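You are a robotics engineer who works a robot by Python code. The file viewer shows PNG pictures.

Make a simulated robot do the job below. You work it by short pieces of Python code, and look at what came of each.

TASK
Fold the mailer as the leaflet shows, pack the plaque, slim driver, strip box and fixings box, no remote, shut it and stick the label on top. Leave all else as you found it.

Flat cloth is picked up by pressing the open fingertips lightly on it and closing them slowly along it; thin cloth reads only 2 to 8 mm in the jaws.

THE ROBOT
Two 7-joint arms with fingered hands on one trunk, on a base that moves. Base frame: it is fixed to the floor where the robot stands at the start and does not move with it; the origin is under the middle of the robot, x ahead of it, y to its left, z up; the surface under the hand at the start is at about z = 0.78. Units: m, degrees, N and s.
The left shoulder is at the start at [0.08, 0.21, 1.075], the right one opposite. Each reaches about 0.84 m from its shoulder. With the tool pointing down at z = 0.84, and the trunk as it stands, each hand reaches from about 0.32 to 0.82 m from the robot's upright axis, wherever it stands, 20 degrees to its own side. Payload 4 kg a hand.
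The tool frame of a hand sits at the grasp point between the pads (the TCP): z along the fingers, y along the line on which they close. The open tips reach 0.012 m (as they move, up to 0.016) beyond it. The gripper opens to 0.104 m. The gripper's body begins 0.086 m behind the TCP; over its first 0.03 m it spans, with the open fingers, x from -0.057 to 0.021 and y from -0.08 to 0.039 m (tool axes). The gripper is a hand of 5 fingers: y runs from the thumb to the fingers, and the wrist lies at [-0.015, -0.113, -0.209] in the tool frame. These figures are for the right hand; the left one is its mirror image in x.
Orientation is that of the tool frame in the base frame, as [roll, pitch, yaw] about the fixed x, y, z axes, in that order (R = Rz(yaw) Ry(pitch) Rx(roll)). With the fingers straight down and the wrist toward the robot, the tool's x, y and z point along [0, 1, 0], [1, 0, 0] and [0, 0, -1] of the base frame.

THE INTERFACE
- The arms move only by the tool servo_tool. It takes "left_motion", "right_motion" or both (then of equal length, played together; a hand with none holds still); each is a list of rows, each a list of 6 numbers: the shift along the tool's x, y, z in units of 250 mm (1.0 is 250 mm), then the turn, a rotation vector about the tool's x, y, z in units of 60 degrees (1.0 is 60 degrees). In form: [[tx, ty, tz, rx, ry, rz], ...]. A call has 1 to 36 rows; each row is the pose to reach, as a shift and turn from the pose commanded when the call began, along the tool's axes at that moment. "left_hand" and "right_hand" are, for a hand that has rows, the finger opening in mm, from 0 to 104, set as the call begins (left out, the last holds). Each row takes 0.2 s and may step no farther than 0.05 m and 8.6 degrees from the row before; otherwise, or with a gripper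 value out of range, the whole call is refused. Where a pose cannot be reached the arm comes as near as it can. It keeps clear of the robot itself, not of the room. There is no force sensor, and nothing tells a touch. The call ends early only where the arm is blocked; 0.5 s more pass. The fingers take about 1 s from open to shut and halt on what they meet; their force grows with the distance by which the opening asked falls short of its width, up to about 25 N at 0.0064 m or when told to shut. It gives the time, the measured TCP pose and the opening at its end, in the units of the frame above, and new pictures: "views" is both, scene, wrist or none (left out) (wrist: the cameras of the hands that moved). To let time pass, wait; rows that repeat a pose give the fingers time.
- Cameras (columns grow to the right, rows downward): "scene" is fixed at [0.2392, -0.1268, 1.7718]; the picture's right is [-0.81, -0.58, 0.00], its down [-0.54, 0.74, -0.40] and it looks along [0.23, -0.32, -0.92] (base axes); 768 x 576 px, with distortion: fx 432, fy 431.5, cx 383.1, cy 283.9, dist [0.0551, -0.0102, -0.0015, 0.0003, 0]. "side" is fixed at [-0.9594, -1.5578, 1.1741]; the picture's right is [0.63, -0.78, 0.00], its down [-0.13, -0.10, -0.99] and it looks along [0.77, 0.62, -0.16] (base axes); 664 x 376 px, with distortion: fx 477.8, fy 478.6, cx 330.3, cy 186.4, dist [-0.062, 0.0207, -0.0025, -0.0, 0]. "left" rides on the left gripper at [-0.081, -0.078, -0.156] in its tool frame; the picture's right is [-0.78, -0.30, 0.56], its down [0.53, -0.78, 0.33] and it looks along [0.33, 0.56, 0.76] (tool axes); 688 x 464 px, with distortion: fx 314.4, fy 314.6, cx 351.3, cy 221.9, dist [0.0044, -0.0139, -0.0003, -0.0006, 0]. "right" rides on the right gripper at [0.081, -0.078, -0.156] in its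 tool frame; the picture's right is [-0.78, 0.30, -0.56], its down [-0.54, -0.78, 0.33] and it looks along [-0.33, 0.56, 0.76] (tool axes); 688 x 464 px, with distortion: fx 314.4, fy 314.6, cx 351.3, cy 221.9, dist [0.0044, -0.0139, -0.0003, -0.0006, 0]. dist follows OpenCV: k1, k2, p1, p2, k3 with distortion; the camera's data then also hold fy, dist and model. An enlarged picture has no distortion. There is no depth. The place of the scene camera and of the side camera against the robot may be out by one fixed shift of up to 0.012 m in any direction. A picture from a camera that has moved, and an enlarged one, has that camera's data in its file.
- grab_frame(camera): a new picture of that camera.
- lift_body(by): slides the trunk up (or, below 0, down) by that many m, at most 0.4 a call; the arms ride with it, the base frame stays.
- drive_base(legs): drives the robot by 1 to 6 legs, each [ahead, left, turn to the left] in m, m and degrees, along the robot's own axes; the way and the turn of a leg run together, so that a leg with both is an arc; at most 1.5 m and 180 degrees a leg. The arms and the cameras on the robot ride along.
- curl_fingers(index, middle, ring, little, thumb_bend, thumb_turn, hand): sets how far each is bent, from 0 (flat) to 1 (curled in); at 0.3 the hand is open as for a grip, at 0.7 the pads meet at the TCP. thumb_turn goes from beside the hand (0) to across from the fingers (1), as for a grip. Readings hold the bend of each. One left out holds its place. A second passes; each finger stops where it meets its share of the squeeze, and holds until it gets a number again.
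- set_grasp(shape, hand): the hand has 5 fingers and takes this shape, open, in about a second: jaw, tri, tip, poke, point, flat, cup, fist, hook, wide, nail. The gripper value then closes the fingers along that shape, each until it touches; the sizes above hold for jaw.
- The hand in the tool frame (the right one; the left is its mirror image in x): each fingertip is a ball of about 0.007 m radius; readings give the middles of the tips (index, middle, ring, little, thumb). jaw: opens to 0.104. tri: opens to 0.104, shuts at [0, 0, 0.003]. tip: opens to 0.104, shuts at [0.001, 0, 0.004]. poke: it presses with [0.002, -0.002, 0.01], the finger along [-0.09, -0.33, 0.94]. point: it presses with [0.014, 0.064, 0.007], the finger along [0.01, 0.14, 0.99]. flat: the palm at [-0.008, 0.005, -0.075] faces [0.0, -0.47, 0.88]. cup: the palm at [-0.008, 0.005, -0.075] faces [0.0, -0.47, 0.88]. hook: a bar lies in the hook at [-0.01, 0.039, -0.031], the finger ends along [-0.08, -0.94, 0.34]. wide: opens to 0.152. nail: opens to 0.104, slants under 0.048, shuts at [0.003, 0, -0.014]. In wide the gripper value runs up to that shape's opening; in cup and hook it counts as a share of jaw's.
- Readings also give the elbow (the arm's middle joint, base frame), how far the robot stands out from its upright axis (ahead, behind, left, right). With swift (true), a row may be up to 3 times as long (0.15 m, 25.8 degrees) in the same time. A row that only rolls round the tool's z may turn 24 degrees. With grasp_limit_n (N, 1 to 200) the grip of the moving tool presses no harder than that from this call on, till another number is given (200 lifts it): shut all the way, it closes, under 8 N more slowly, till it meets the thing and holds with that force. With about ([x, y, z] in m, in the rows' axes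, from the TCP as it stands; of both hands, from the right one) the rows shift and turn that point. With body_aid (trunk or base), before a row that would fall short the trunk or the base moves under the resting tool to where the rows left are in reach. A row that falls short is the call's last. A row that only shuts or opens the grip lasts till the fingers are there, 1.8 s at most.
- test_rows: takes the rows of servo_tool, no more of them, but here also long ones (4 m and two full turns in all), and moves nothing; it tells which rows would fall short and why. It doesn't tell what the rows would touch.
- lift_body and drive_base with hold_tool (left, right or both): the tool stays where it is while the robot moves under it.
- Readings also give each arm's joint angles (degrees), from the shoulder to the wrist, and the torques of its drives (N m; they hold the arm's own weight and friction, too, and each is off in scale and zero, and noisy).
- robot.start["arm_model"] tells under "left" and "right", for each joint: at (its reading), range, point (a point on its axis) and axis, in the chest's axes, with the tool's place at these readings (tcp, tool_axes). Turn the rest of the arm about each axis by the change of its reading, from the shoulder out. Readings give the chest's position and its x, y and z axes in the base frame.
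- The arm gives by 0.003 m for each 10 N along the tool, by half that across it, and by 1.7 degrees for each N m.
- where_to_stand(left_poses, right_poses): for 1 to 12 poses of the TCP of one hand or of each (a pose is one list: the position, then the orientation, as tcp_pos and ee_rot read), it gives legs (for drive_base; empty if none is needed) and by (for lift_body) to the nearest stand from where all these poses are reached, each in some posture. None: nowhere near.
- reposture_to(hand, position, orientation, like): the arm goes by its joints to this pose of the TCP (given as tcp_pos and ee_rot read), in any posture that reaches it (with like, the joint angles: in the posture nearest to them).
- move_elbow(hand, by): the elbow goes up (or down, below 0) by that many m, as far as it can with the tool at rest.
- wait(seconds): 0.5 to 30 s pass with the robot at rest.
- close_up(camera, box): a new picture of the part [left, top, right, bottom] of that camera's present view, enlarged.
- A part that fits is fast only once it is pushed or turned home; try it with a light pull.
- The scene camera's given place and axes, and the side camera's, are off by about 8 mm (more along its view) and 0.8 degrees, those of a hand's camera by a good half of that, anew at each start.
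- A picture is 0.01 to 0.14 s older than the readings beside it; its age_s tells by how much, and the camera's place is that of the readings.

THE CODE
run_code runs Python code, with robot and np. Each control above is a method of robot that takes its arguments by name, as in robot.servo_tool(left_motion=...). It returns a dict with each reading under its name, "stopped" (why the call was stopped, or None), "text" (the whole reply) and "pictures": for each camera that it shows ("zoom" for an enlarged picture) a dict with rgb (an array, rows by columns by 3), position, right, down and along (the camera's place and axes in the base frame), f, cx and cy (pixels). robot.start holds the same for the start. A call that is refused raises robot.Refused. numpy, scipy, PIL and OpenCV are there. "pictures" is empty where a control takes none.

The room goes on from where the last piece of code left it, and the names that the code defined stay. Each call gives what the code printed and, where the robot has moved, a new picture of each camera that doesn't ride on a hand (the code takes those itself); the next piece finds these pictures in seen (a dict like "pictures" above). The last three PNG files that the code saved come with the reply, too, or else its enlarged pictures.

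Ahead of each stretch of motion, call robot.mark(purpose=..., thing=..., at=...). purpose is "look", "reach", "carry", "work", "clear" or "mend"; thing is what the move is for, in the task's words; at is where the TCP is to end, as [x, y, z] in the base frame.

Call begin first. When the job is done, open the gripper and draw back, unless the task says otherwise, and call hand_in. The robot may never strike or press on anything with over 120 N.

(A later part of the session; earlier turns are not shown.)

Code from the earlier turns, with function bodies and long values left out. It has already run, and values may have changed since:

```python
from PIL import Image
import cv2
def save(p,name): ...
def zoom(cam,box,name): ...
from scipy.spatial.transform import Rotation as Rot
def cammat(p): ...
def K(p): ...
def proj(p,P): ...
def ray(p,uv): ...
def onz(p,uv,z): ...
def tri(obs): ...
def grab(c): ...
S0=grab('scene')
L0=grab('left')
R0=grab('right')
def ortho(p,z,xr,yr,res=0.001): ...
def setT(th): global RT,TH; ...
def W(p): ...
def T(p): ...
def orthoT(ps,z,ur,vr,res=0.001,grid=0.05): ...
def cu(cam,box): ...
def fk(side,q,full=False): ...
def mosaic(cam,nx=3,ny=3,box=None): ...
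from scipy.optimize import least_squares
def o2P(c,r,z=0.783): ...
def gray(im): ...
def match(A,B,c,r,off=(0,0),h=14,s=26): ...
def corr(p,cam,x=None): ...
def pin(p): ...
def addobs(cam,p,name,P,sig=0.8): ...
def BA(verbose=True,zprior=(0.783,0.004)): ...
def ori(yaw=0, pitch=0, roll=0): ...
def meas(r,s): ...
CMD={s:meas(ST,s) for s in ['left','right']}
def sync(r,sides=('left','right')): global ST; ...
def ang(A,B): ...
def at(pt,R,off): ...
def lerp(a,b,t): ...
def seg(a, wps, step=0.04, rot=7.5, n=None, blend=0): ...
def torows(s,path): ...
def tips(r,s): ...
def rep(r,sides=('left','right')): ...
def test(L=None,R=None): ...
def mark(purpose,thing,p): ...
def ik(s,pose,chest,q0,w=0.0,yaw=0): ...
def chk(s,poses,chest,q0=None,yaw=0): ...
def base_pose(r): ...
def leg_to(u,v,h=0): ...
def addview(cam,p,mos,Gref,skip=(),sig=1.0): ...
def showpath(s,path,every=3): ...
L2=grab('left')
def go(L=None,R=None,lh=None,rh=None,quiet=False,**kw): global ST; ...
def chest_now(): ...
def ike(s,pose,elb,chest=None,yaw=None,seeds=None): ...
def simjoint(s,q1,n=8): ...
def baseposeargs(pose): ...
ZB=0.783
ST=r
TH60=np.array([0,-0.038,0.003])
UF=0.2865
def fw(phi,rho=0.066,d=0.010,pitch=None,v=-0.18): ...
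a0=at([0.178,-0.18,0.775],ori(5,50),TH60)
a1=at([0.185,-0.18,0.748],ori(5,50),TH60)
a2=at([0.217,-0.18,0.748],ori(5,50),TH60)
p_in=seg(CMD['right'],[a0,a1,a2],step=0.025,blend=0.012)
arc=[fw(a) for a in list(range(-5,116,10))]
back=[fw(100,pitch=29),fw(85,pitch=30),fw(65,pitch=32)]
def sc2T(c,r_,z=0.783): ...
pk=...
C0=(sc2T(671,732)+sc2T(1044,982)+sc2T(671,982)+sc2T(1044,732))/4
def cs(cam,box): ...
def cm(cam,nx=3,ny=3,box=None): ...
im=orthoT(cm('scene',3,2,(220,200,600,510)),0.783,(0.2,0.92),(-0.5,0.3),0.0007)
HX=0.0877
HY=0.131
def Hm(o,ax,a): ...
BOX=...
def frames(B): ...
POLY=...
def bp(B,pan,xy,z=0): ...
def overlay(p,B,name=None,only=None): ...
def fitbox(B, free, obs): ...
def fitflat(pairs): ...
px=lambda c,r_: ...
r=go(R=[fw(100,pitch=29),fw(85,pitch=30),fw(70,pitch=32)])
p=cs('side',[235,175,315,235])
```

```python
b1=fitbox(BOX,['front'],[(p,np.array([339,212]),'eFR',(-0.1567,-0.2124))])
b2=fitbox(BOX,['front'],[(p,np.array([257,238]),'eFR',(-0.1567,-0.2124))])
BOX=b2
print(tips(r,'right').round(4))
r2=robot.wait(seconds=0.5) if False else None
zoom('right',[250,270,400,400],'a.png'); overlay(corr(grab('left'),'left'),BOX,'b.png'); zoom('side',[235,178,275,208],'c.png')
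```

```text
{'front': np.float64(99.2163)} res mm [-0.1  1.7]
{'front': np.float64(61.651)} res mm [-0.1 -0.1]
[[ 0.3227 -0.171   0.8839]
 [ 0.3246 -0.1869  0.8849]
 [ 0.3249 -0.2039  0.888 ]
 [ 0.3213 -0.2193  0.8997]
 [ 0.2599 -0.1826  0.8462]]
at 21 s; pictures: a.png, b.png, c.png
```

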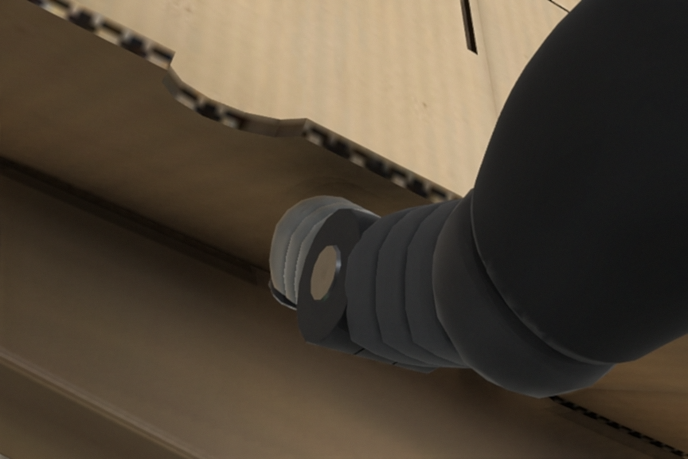

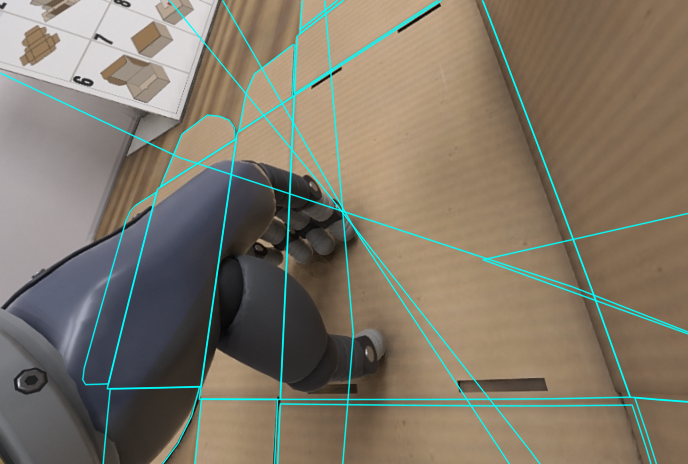

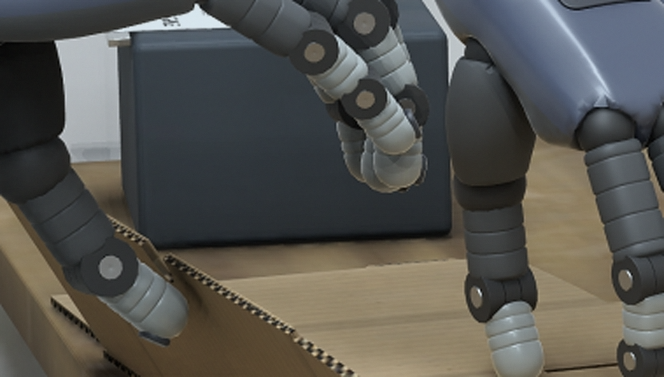

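```python
def overlay(p,B,name=None,only=None):
    im=p['rgb'].copy(); F=frames(B)
    for k,pl in POLY.items():
        if only and k not in only: continue
        P=np.array([[x,y,0,1] for x,y in pl+pl[:1]])@F[k].T
        Q=W(np.concatenate([np.linspace(P[i,:3],P[i+1,:3],8) for i in range(len(P)-1)]))
        d=Q-p['position']; ok=(d@p['along'])/np.linalg.norm(d,axis=1)>0.55
        uv=proj(p,Q)
        for i in range(len(uv)-1):
            if ok[i] and ok[i+1] and abs(uv[i:i+2]).max()<20000: cv2.line(im,tuple((uv[i]*16).astype(int)),tuple((uv[i+1]*16).astype(int)),(0,255,255),1,cv2.LINE_AA,4)
    if name: Image.fromarray(im).save(name)
    return im
def camtcp(s):
    p=grab(s); p0={'left':L0,'right':R0}[s]; t0,Rt0=meas(robot.start,s); Rt0=RT@Rt0; t0=W(t0)
    Rt=cammat(p).T@cammat(p0)@Rt0; off=Rt0.T@(p0['position']-t0)
    return T(p['position']-Rt@off),RT.T@Rt
for s in ['left','right']:
    m=camtcp(s); print(s,((m[0]-CMD[s][0])*1000).round(1),ang(m[1],CMD[s][1]))
def BW(B,xyz):  # box coordinates -> table frame
    return (frames(B)['base']@np.r_[xyz,1])[:3]
def fw(phi,rho=0.074,d=0.0095,pitch=None,Y=-0.022):
    f=np.radians(phi); e=np.array([-np.cos(f),0,np.sin(f)]); n=np.array([-np.sin(f),0,-np.cos(f)])
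    pitch=np.interp(phi,[60,130],[32,24]) if pitch is None else pitch
    return at(BW(BOX,np.array([-HX,Y,0])+rho*e+d*n),ori(0,pitch),TH60)
print(fw(60)[0],fw(128)[0],CMD['right'][0])
```

```text
left [3.  0.5 1.9] 0.6460585591272815
right [ 2.6 -0.1 -0.4] 0.269178285584377
[ 0.29589684 -0.17661316  0.86501696] [ 0.3812637  -0.16569353  0.86549168] [ 0.28504923 -0.17732989  0.86428059]
at 21 s; pictures: none, as the robot has not moved
```

```python
rep(r); print(r['chest position'],r['chest axes'],r['robot x, y, heading'],r['trunk travel left (down, up)']); print(tips(r,'left').round(4))
for i in range(2): print(camtcp('left')[0].round(4),camtcp('right')[0].round(4))
print(L0['position'],meas(robot.start,'left'), (RT@meas(robot.start,'left')[1]).T@(L0['position']-np.array(robot.start['left_tcp_pos'])))
```

```text
t 20.6 stopped None
left tcp [ 0.4043 -0.0642  0.7945] err mm [2.3 0.8 4. ] deg 0.54 w 0.0566 elbow [0.068 0.022 0.984]
   q [-40.7, 29.0, 48.4, 70.1, 13.9, -76.8, -72.4] tq [0.43, 6.88, -1.19, 2.88, -0.37, -0.37, 0.03]
right tcp [ 0.2897 -0.1795  0.8678] err mm [ 4.7 -2.1  3.5] deg 0.35 w 0.06 elbow [-0.215 -0.232  1.028]
   q [22.8, -38.2, -29.7, 111.5, -15.9, -8.6, -2.7] tq [0.69, -1.24, -1.32, 5.92, 0.13, 1.35, -0.1]
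[-0.1358, -0.0196, 1.2523] [[0.8391, -0.5441, -0.0008], [0.5441, 0.8391, 0.0002], [0.0006, -0.0007, 1.0]] [-0.1341, -0.0188, -33.3] [-0.628, 0.212]
[[ 0.4143 -0.0996  0.7909]
 [ 0.43   -0.0932  0.7899]
 [ 0.4452 -0.0873  0.7944]
 [ 0.4594 -0.0829  0.8075]
 [ 0.3895 -0.0316  0.792 ]]
[ 0.405  -0.0645  0.7924] [ 0.2877 -0.1775  0.8638]
[ 0.405  -0.0645  0.7924] [ 0.2877 -0.1775  0.8638]
[ 0.3743 -0.1278  1.1354] (array([0.40651419, 0.20209337, 0.9786    ]), array([[-0.53287303,  0.84618152, -0.00481384],
       [ 0.84618801,  0.53288334,  0.00109366],
       [ 0.00349065, -0.00349063, -0.99998782]])) [-0.08098696 -0.07770567 -0.15681337]
at 21 s; pictures: none, as the robot has not moved
```

```python
mark('work','mailer front wall',fw(128)[0])
hl=(CMD['left'][0]+[0,0,-0.004],CMD['left'][1])
arc=[fw(a) for a in [62,74,86,97,108,118,125,128]]
r=go(L=[hl],R=arc)
print(tips(r,'right').round(4))
p=cs('side',[235,175,315,235]); b=dict(BOX); b['front']=128; overlay(p,b,'a.png'); save(grab('right'),'b.png')
```

```text
t 23.4 stopped None
left tcp [ 0.405  -0.0653  0.7946] err mm [ 3.  -0.3  8.1] deg 0.62 w 0.0563 elbow [0.068 0.022 0.984]
   q [-40.6, 29.1, 48.3, 69.7, 13.9, -76.5, -72.5] tq [0.01, 3.85, -0.64, 0.87, -0.79, -0.33, -0.17]
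right tcp [ 0.3809 -0.1658  0.865 ] err mm [-0.3 -0.1 -0.5] deg 0.3 w 0.06 elbow [-0.082 -0.296  0.956]
   q [20.5, -7.4, -44.9, 101.7, -35.8, -41.6, 35.2] tq [1.24, 4.33, -0.34, 6.7, -0.43, 1.79, -0.05]
[[ 0.4165 -0.1603  0.8761]
 [ 0.4171 -0.1763  0.877 ]
 [ 0.4164 -0.1933  0.8802]
 [ 0.4132 -0.2084  0.8924]
 [ 0.3473 -0.1652  0.8472]]
at 24 s; pictures: scene, side, a.png, b.png
```

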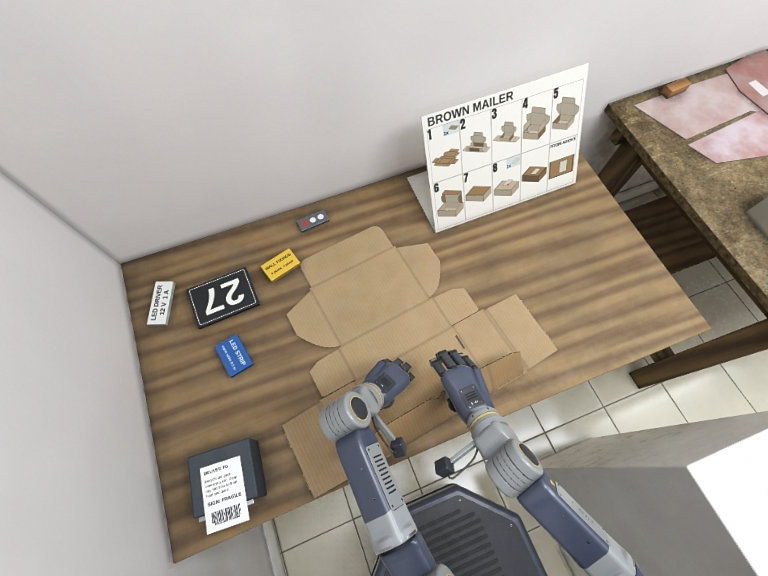

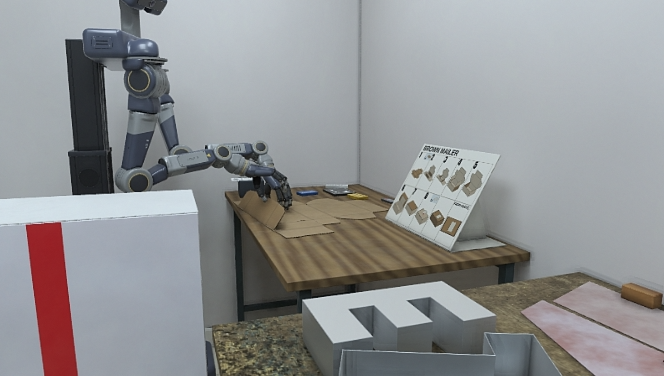

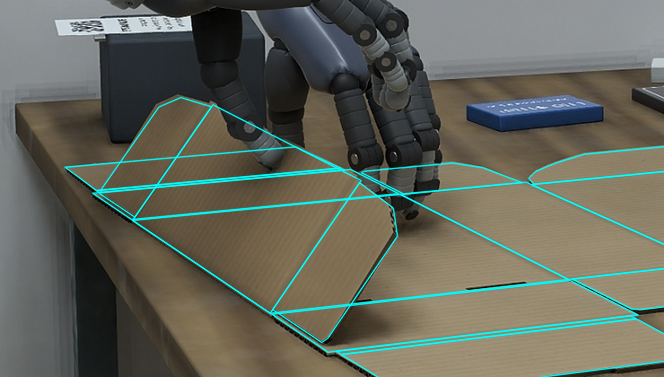

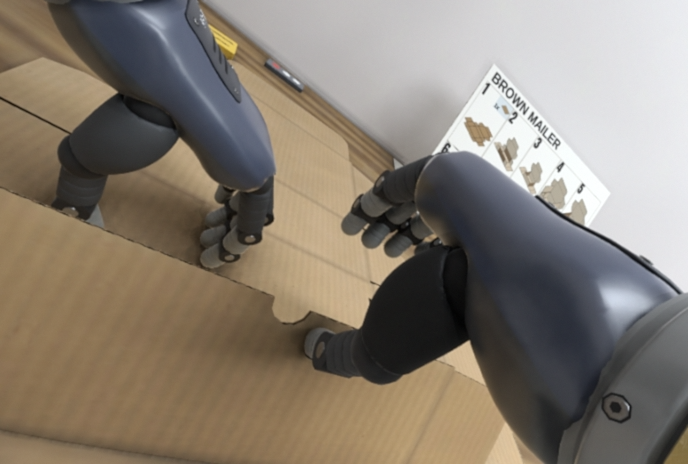

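```python
mark('clear','mailer front wall',fw(72)[0])
r=go(R=[fw(a,d=dd) for a,dd in [(115,.01),(100,.011),(88,.014),(80,.02)]])
p=cs('side',[235,175,315,235]); b=dict(BOX); b['front']=90; overlay(p,b,'a.png'); save(p,'b.png')
```

```text
t 24.8 stopped None
right tcp [ 0.308  -0.1752  0.8738] err mm [-1.4 -0.3 -0. ] deg 0.35 w 0.059 elbow [-0.186 -0.254  1.001]
   q [18.9, -30.4, -36.0, 111.2, -50.3, -23.5, 36.0] tq [1.2, -0.07, -1.71, 5.91, -0.18, 1.09, -0.16]
at 25 s; pictures: scene, side, a.png, b.png
```

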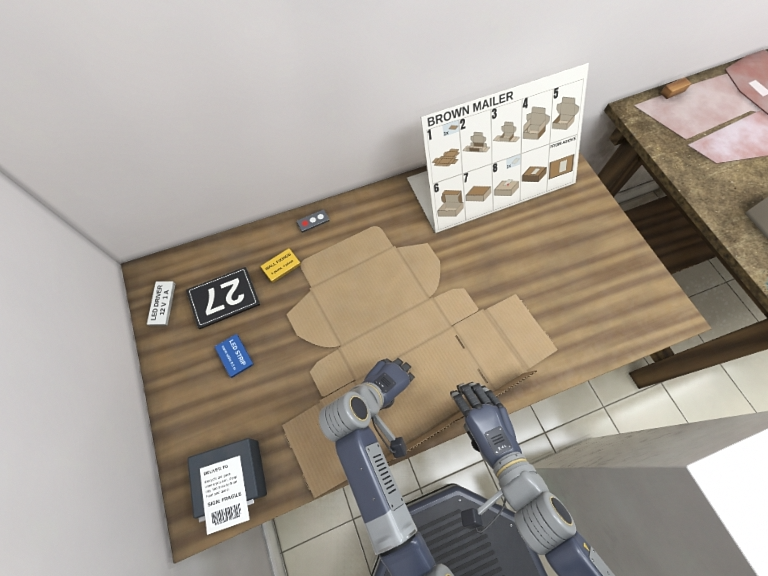

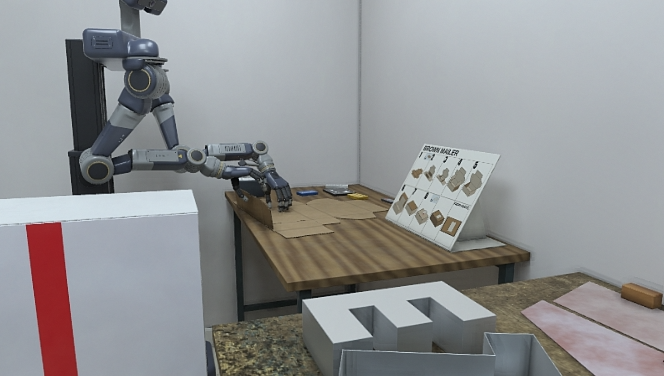

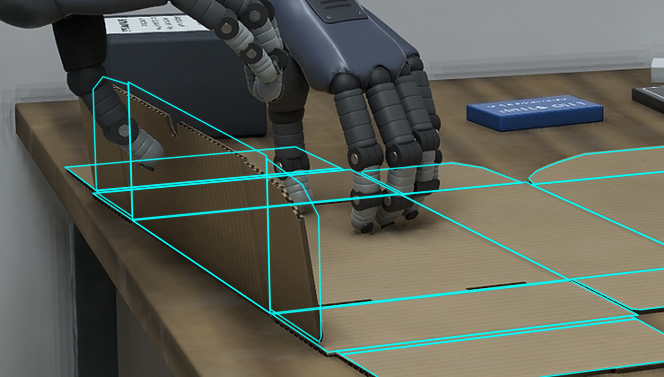

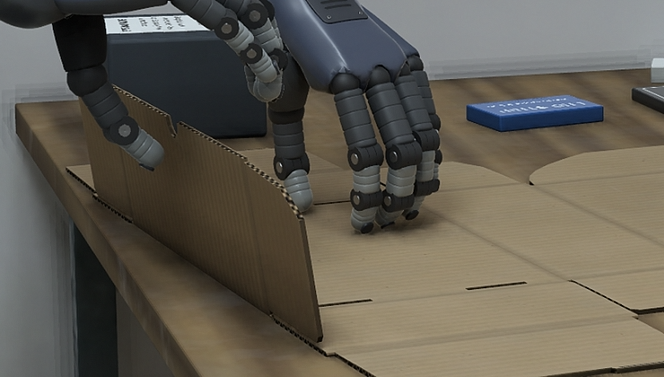

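```python
b=fitbox(BOX,['front'],[(p,np.array([303.5,216]),'eFR',(-0.1567,-0.2124))])
mark('work','mailer front wall',fw(139)[0])
arc=[fw(a) for a in [88,103,118,130,137,139]]+[fw(a,d=dd) for a,dd in [(128,.01),(112,.011),(97,.014),(88,.022)]]
r=go(R=arc)
p=cs('side',[235,175,315,235]); b=dict(BOX); b['front']=90; overlay(p,b,'a.png'); save(p,'b.png')
```

```text
{'front': np.float64(83.6343)} res mm [0.2 1. ]
t 27.3 stopped None
right tcp [ 0.318  -0.1774  0.8793] err mm [ 0.4 -3.5  2.2] deg 0.41 w 0.0597 elbow [-0.172 -0.263  0.993]
   q [17.9, -27.0, -36.3, 111.6, -45.4, -27.6, 33.2] tq [1.27, 0.24, -1.55, 5.96, -0.32, 1.15, -0.09]
at 27 s; pictures: scene, side, a.png, b.png
```

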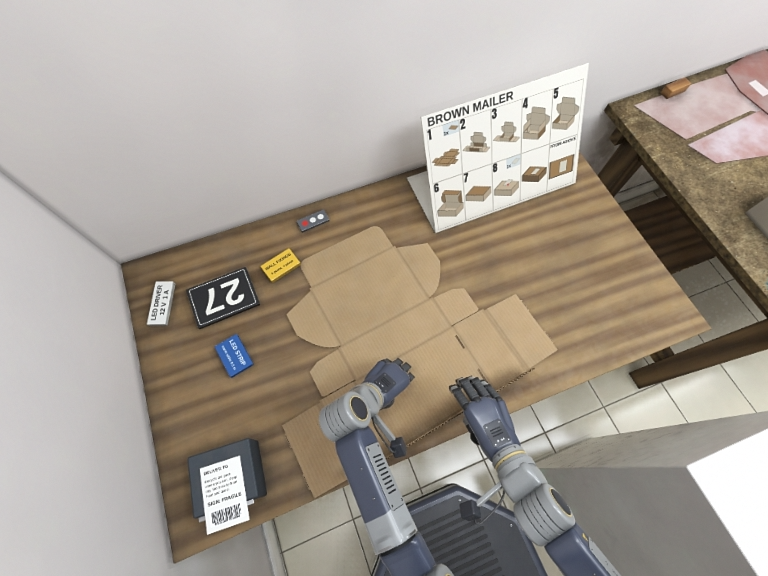

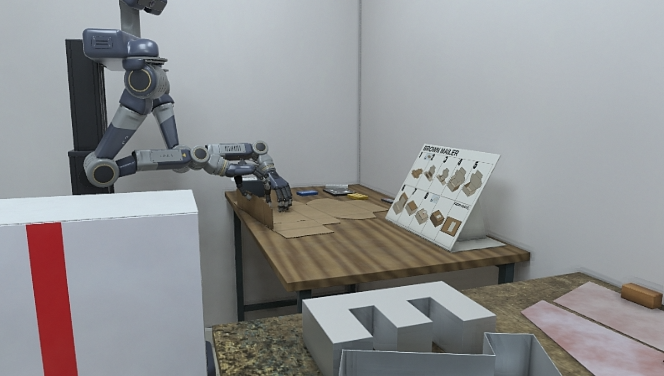

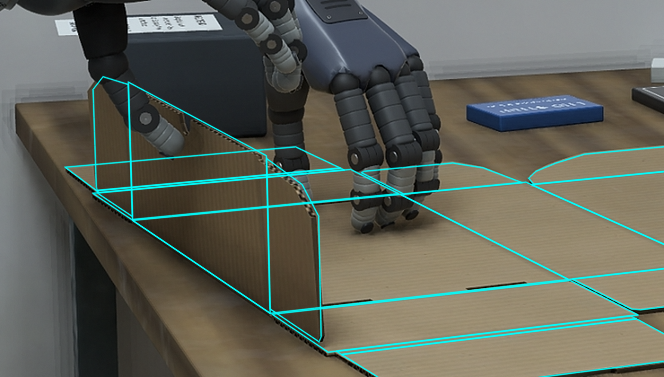

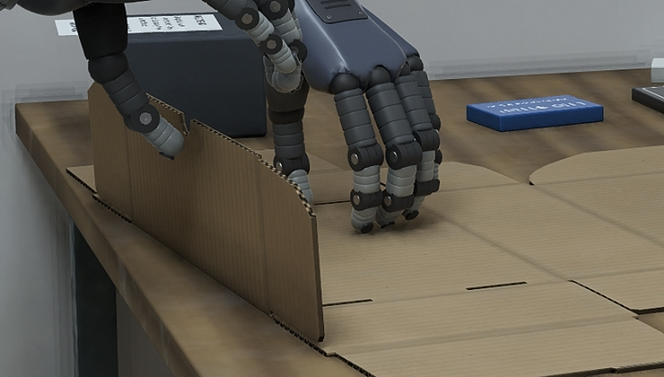

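```python
BOX['front']=88
tl=tips(ST,'left'); tr=tips(ST,'right'); print(tl.round(3),tr.round(3))
pr=corr(grab('right'),'right'); pl=corr(grab('left'),'left')
uv=proj(pr,W(tl[0])); print(uv); zoom('right',[int(uv[0])-40,int(uv[1])-40,int(uv[0])+50,int(uv[1])+20],'a.png')
uv=proj(pr,W(tr[4])); print(uv); zoom('right',[int(uv[0])-35,int(uv[1])-30,int(uv[0])+55,int(uv[1])+30],'b.png')
save(pl,'c.png')
```

```text
[[ 0.415 -0.101  0.791]
 [ 0.431 -0.093  0.792]
 [ 0.446 -0.088  0.795]
 [ 0.46  -0.084  0.808]
 [ 0.391 -0.032  0.792]] [[ 0.353 -0.172  0.893]
 [ 0.353 -0.188  0.894]
 [ 0.352 -0.205  0.897]
 [ 0.348 -0.22   0.909]
 [ 0.288 -0.179  0.859]]
[217.36395377 224.67291404]
[327.46613662 346.59415031]
at 27 s; pictures: a.png, b.png, c.png
```

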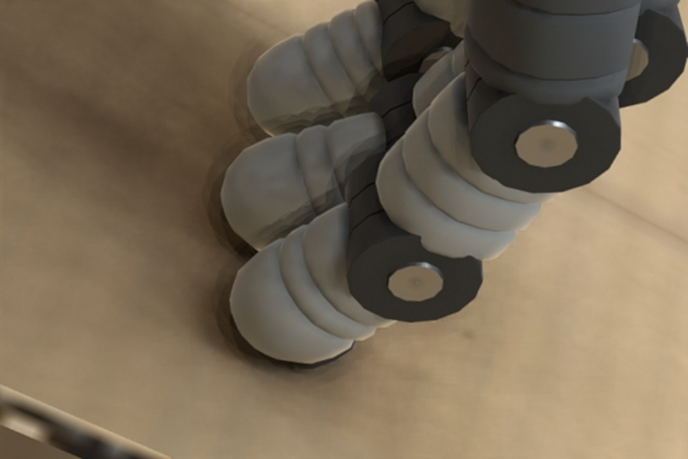

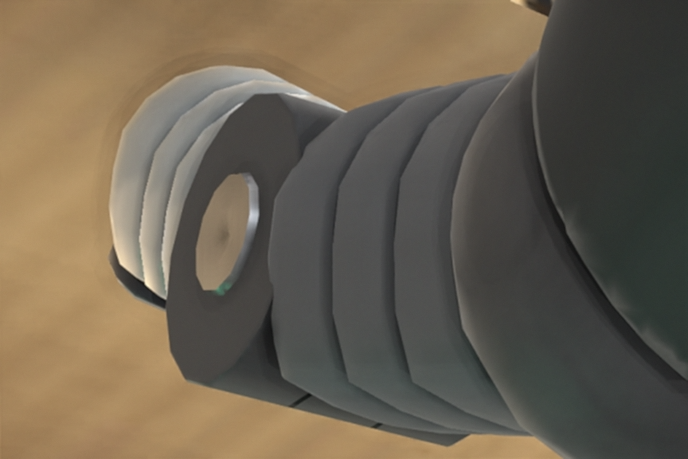

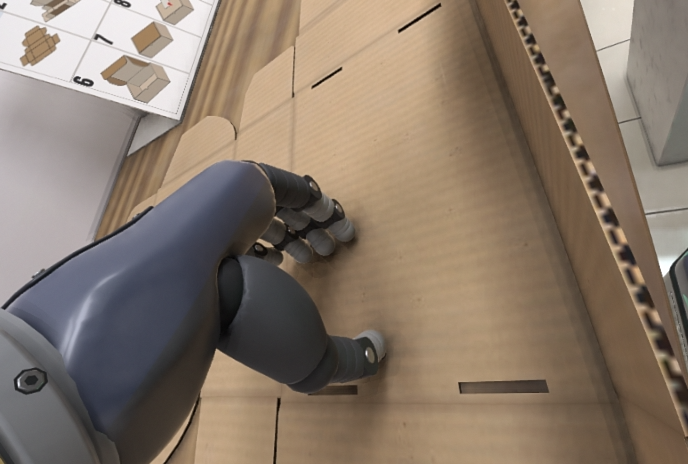

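```python
def bpose(B,xyz,yaw=0,pitch=0,roll=0): return (BW(B,xyz),ori(B['yaw']+yaw,pitch,roll))
pin0=bpose(BOX,[-HX-0.002,-0.045,0.062],0,12)
B2=dict(BOX); B2.update(u=0.304,v=-0.125,yaw=0)
pin1=bpose(B2,[-HX-0.002,-0.045,0.062],0,12)
Rp=seg(CMD['right'],[pin0],step=0.015)
lup=(CMD['left'][0]+[0,0.01,0.045],CMD['left'][1])
drag=seg(pin0,[pin1],step=0.015)
test(R=Rp+drag)
mark('reach','mailer front wall',pin0[0])
r=go(R=Rp)
r=go(R=[pin0],rh=0,grasp_limit_n=15); print(r['right_fingertips'])
save(grab('right'),'a.png'); zoom('side',[235,175,315,235],'b.png')
```

```text
every row is in reach
right fingertips at the last pose, as now bent (base frame): [[0.125, -0.273, 0.849], [0.116, -0.287, 0.849], [0.107, -0.301, 0.853], [0.098, -0.314, 0.865], [0.06, -0.241, 0.835]]
t 28.4 stopped None
right tcp [ 0.3116 -0.1941  0.8458] err mm [ 0.5 -0.4  0.8] deg 0.33 w 0.0605 elbow [-0.127 -0.291  0.968]
   q [7.9, -16.2, -22.6, 112.2, -10.8, -48.3, 6.3] tq [0.69, 2.56, -0.6, 6.37, -0.01, 1.15, -0.15]
t 31.1 stopped None
right tcp [ 0.3111 -0.1942  0.8458] err mm [-0.  -0.5  0.8] deg 0.35 w 0.0 elbow [-0.127 -0.291  0.968]
   q [7.8, -16.2, -22.5, 112.2, -10.7, -48.3, 6.1] tq [1.05, 3.12, -0.08, 6.37, 0.0, 1.42, -0.03]
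[[0.0071, 0.0018, 0.004], [-0.0112, 0.004, 0.0034], [-0.0275, 0.003, 0.0016], [-0.0432, 0.0045, -0.012], [0.0002, -0.0097, 0.0035]]
at 31 s; pictures: scene, side, a.png, b.png
```

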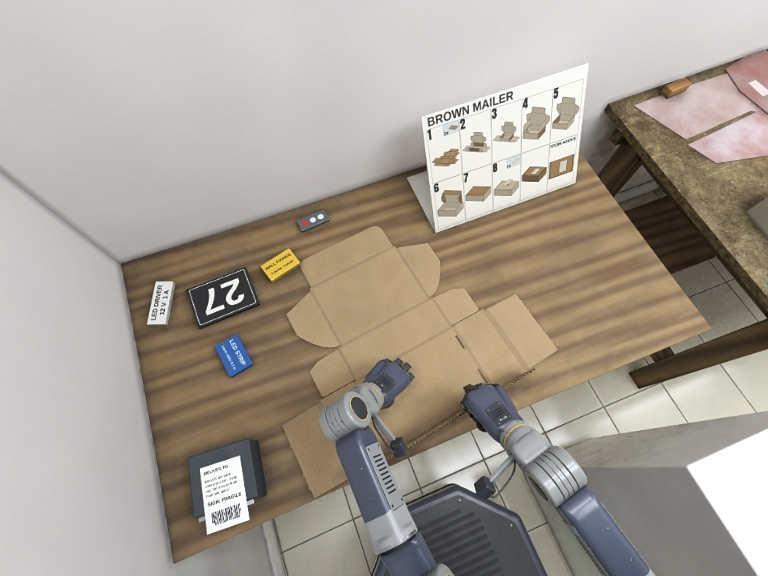

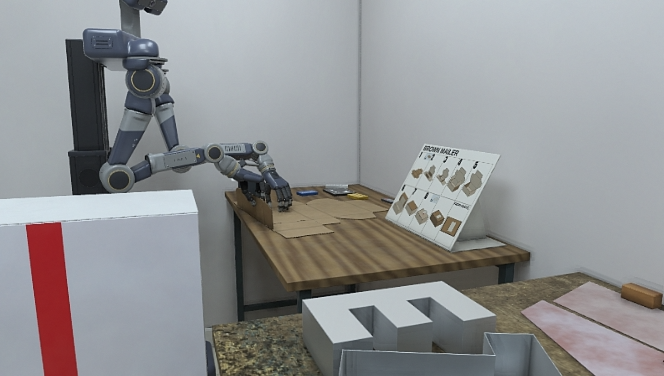

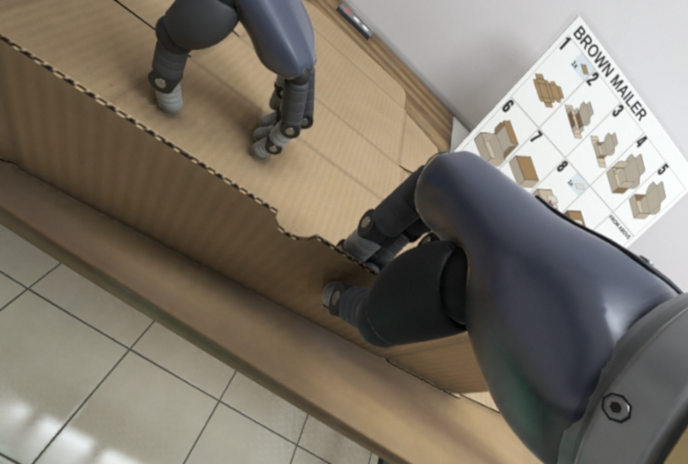

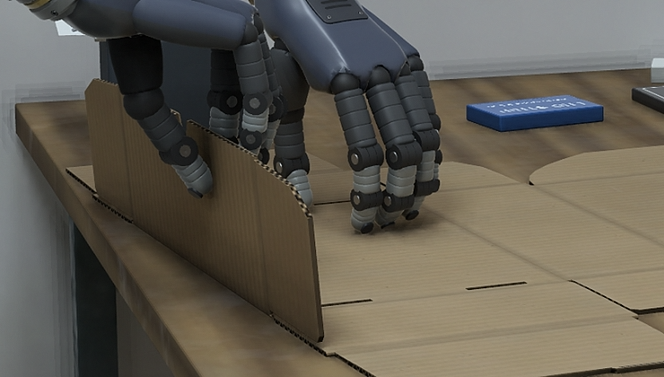

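```python
mark('carry','mailer',pin1[0])
l1=(CMD['left'][0]+[0,0,0.02],CMD['left'][1]); l2=(np.array([0.375,-0.065,0.85]),ori(-45,0))
drag=[pin0,pin0]+seg(pin0,[pin1],step=0.013)
Lp=[l1]+seg(l1,[l2],n=len(drag)-1)
r=go(L=Lp,R=drag,lh=70)
im=orthoT(cm('scene',3,2,(220,200,620,540)),0.783,(0.15,0.92),(-0.5,0.3),0.0007); Image.fromarray(im).save('a.png')
zoom('side',[205,175,335,250],'b.png')
```

```text
t 34.2 stopped None
left tcp [ 0.3752 -0.0654  0.8492] err mm [ 0.2 -0.4 -0.8] deg 0.32 w 0.0692 elbow [0.019 0.031 0.969]
   q [-55.5, 21.2, 51.9, 91.1, 8.0, -76.6, -43.0] tq [0.13, 7.74, -1.47, 5.48, 0.48, 0.56, -0.03]
right tcp [ 0.2143 -0.1704  0.8466] err mm [ 0.  -0.4  1.6] deg 0.2 w 0.0 elbow [-0.233 -0.268  1.037]
   q [10.9, -40.0, -33.9, 119.8, -41.7, -39.3, 27.7] tq [0.63, -2.32, -1.38, 6.14, -0.23, 1.09, -0.16]
at 34 s; pictures: scene, side, a.png, b.png
```

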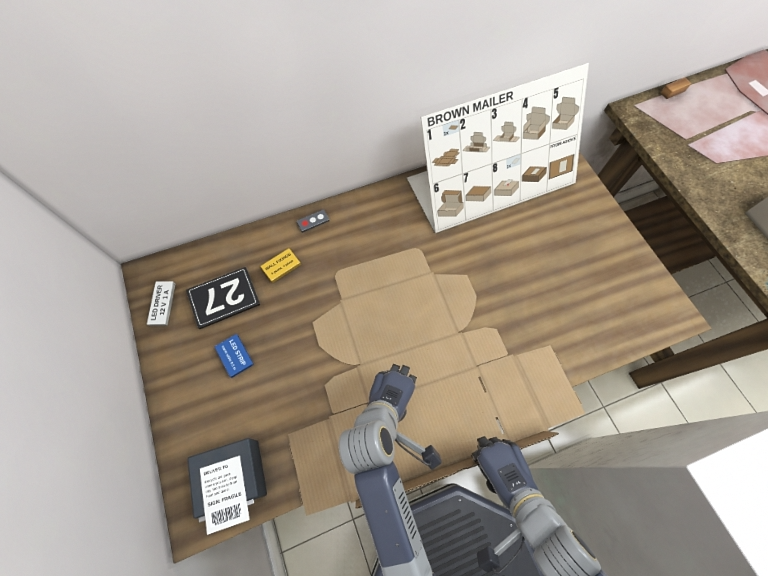

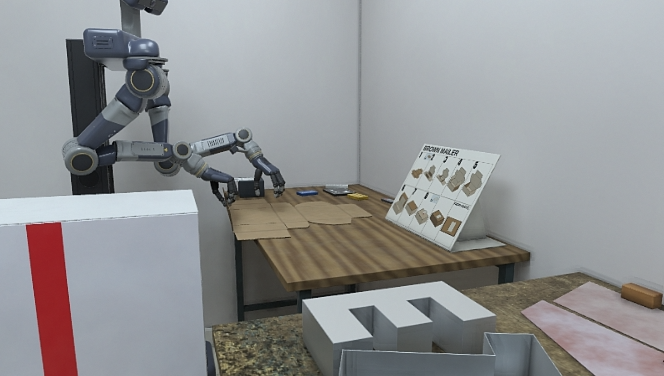

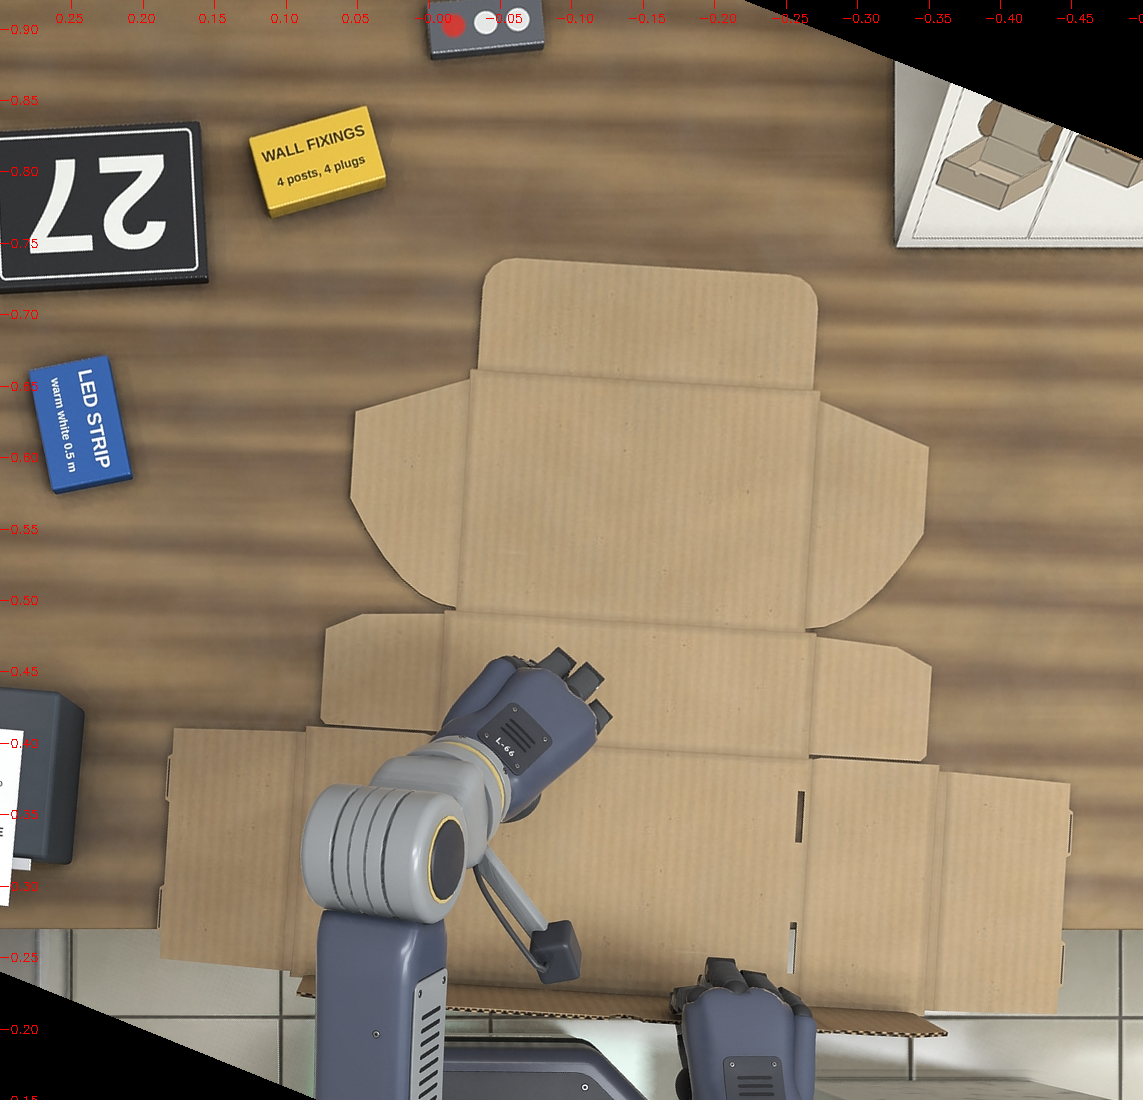

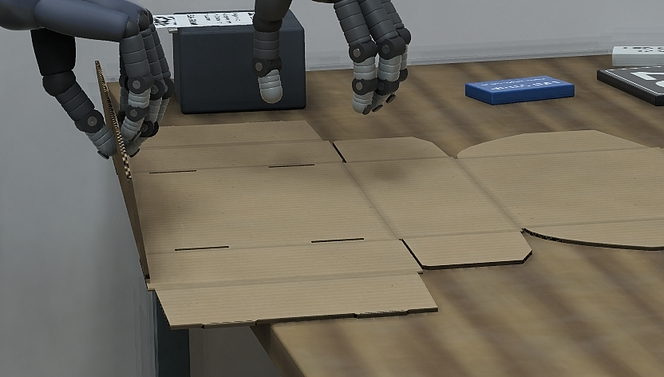

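```python
BOX.update(fitflat([((0.0809,0.3146),px(174,729)),((-0.0809,0.3146),px(160,959)),((0.0809,-0.3146),px(1070,784)),((-0.0809,-0.3146),px(1057,1013)),((0.3443,0.1225),px(471,370)),((0.3443,-0.1225),px(820,391))]))
UE=0.92-929*0.0007; print('edge',UE)
p=cs('side',[205,175,335,250]); BOX=fitbox(BOX,['front'],[(p,np.array([131,176]),'eFR',(-0.1567,-0.2124))]); overlay(p,BOX,'a.png')
for Y in [0.2,0.13,0,-0.13,-0.2]: print(Y,BW(BOX,[-HX,Y,0]).round(4))
```

```text
flat fit [ 0.3101 -0.1308] -3.48 [[0.3, 0.1], [-0.2, 0.2], [0.5, -0.7], [-0.7, 0.0], [0.2, 0.3], [-0.0, 0.0]]
edge 0.26970000000000005
{'front': np.float64(83.841)} res mm [0.4 2.5]
0.2 [0.2347 0.0742 0.783 ]
0.13 [0.2304 0.0043 0.783 ]
0 [ 0.2225 -0.1254  0.783 ]
-0.13 [ 0.2146 -0.2552  0.783 ]
-0.2 [ 0.2104 -0.3251  0.783 ]
at 34 s; pictures: a.png
```

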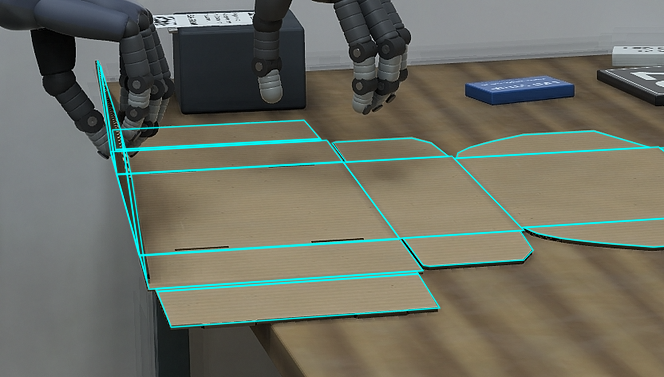

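```python
def tool_ray_x(p,uv,tp,x):
    o=tp[1].T@(T(p['position'])-tp[0]); d=tp[1].T@T(ray(p,uv)); return o+d*(x-o[0])/d[0]
tp0=meas(robot.start,'left'); c0=corr(L0,'left')
def crop(p,box,k=6):
    return cv2.resize(p['rgb'][box[1]:box[3],box[0]:box[2]],None,fx=k,fy=k,interpolation=cv2.INTER_CUBIC)
Image.fromarray(np.hstack([crop(L0,(230,150,370,270),5),crop(L2,(230,150,370,270),5)])).save('a.png')
Image.fromarray(np.hstack([crop(L0,(290,310,430,430),5),crop(L2,(290,310,430,430),5)])).save('b.png')
zoom('side',[225,135,305,205],'c.png')
```

```text
at 34 s; pictures: a.png, b.png, c.png
```

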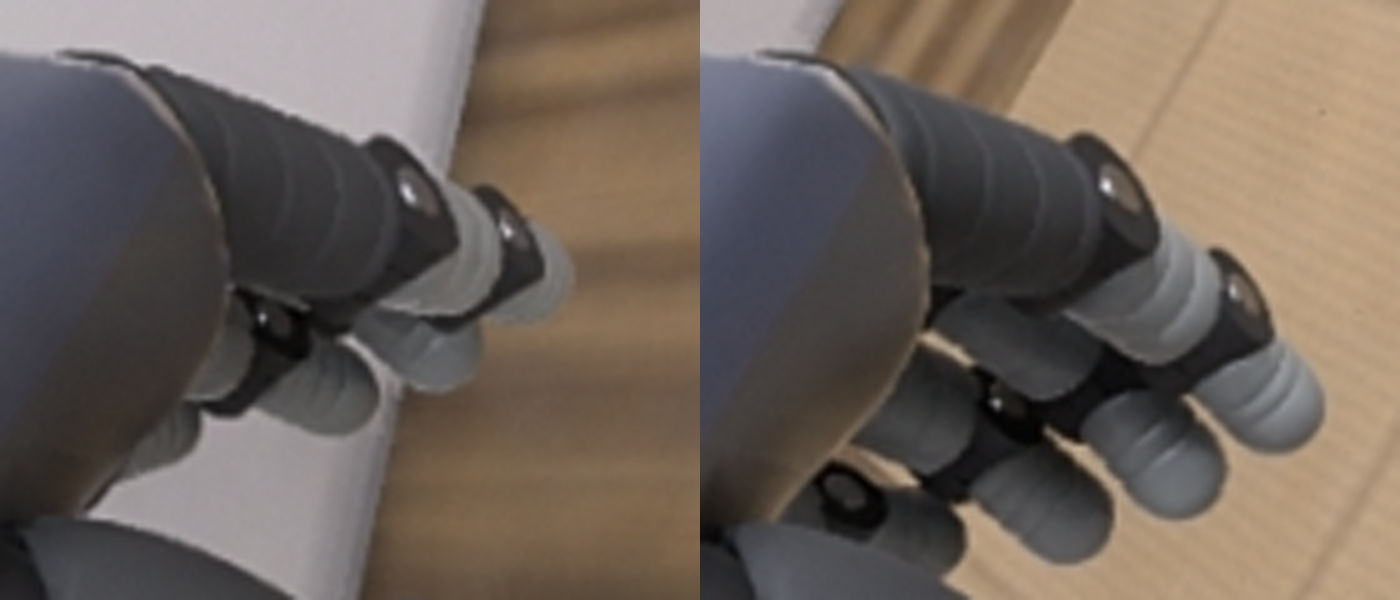

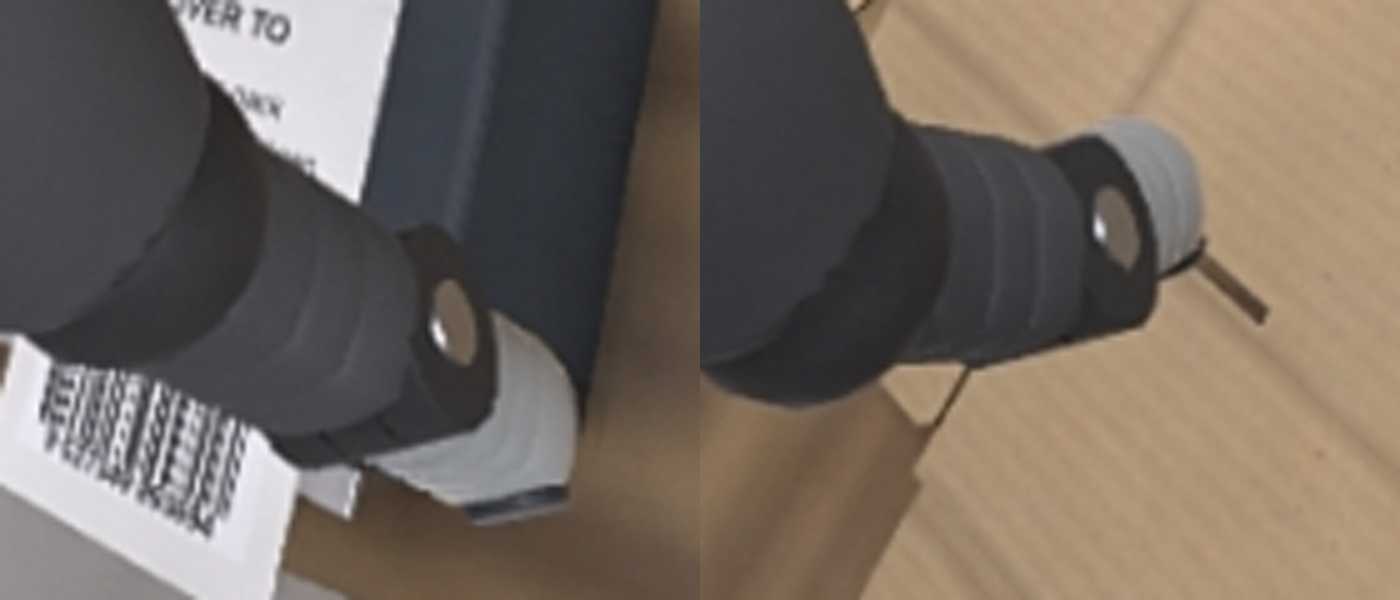

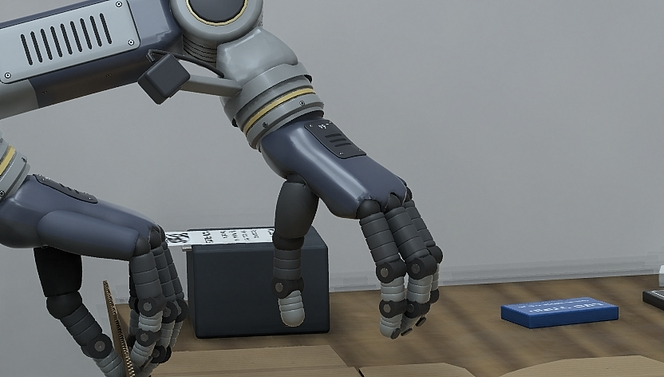

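```python
pz=cs('side',[225,135,305,205]); tpl=CMD['left']
print('tip proj',proj(pz,W(tpl[0]+np.array(ST['left_fingertips'])@tpl[1].T)).round(0), ST['left_fingertips'])
for n,uv,x in [('PIP',(385,272),-0.0155),('DIP',(385,306),-0.0145),('MCP',(371,210),-0.008),('IP',(280,288),-0.010),('tMCP',(288,243),0),('tbase',(300,185),0.0),('ring',(288,108),0.015),('cam',(162,77),-0.081)]:
    print(n,tool_ray_x(pz,uv,tpl,x).round(4))
for n,uv,x in [('PIP104',(230+418/5,150+195/5),-0.0155),('DIP104',(230+515/5,150+235/5),-0.0145),('IP104',(290+455/5,310+322/5),-0.010),('tip104',(230+525/5,150+275/5),-0.006),
   ('PIP60',(230+420/5,150+190/5),-0.0155),('DIP60',(230+543/5,150+298/5),-0.0145),('IP60',(290+417/5,310+228/5),-0.010),('tip60',(230+572/5,150+402/5),-0.006)]:
    print(n,tool_ray_x(c0,uv,tp0,x).round(4))
```

```text
tip proj [[389. 327.]
 [401. 323.]
 [413. 314.]
 [426. 295.]
 [292. 315.]] [[-0.0052, 0.0424, 0.0038], [0.0112, 0.0417, 0.0036], [0.0269, 0.0419, -0.0001], [0.0425, 0.0426, -0.0118], [0.0003, -0.0434, 0.0031]]
PIP [-0.0155  0.0464 -0.0371]
DIP [-0.0145  0.0452 -0.013 ]
MCP [-0.008   0.0311 -0.0784]
IP [-0.01   -0.0454 -0.0182]
tMCP [ 0.     -0.0446 -0.0491]
tbase [ 0.     -0.0331 -0.0913]
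ring [ 0.015  -0.0521 -0.1436]
cam [-0.081  -0.0878 -0.1717]
PIP104 [-0.0155  0.039  -0.042 ]
DIP104 [-0.0145  0.0455 -0.0207]
IP104 [-0.01   -0.054  -0.0249]
tip104 [-0.006   0.0538 -0.0042]
PIP60 [-0.0155  0.0402 -0.0413]
DIP60 [-0.0145  0.0362 -0.0193]
IP60 [-0.01   -0.0463 -0.0261]
tip60 [-0.006   0.0328 -0.0036]
at 34 s; pictures: 201_zoom.png
```

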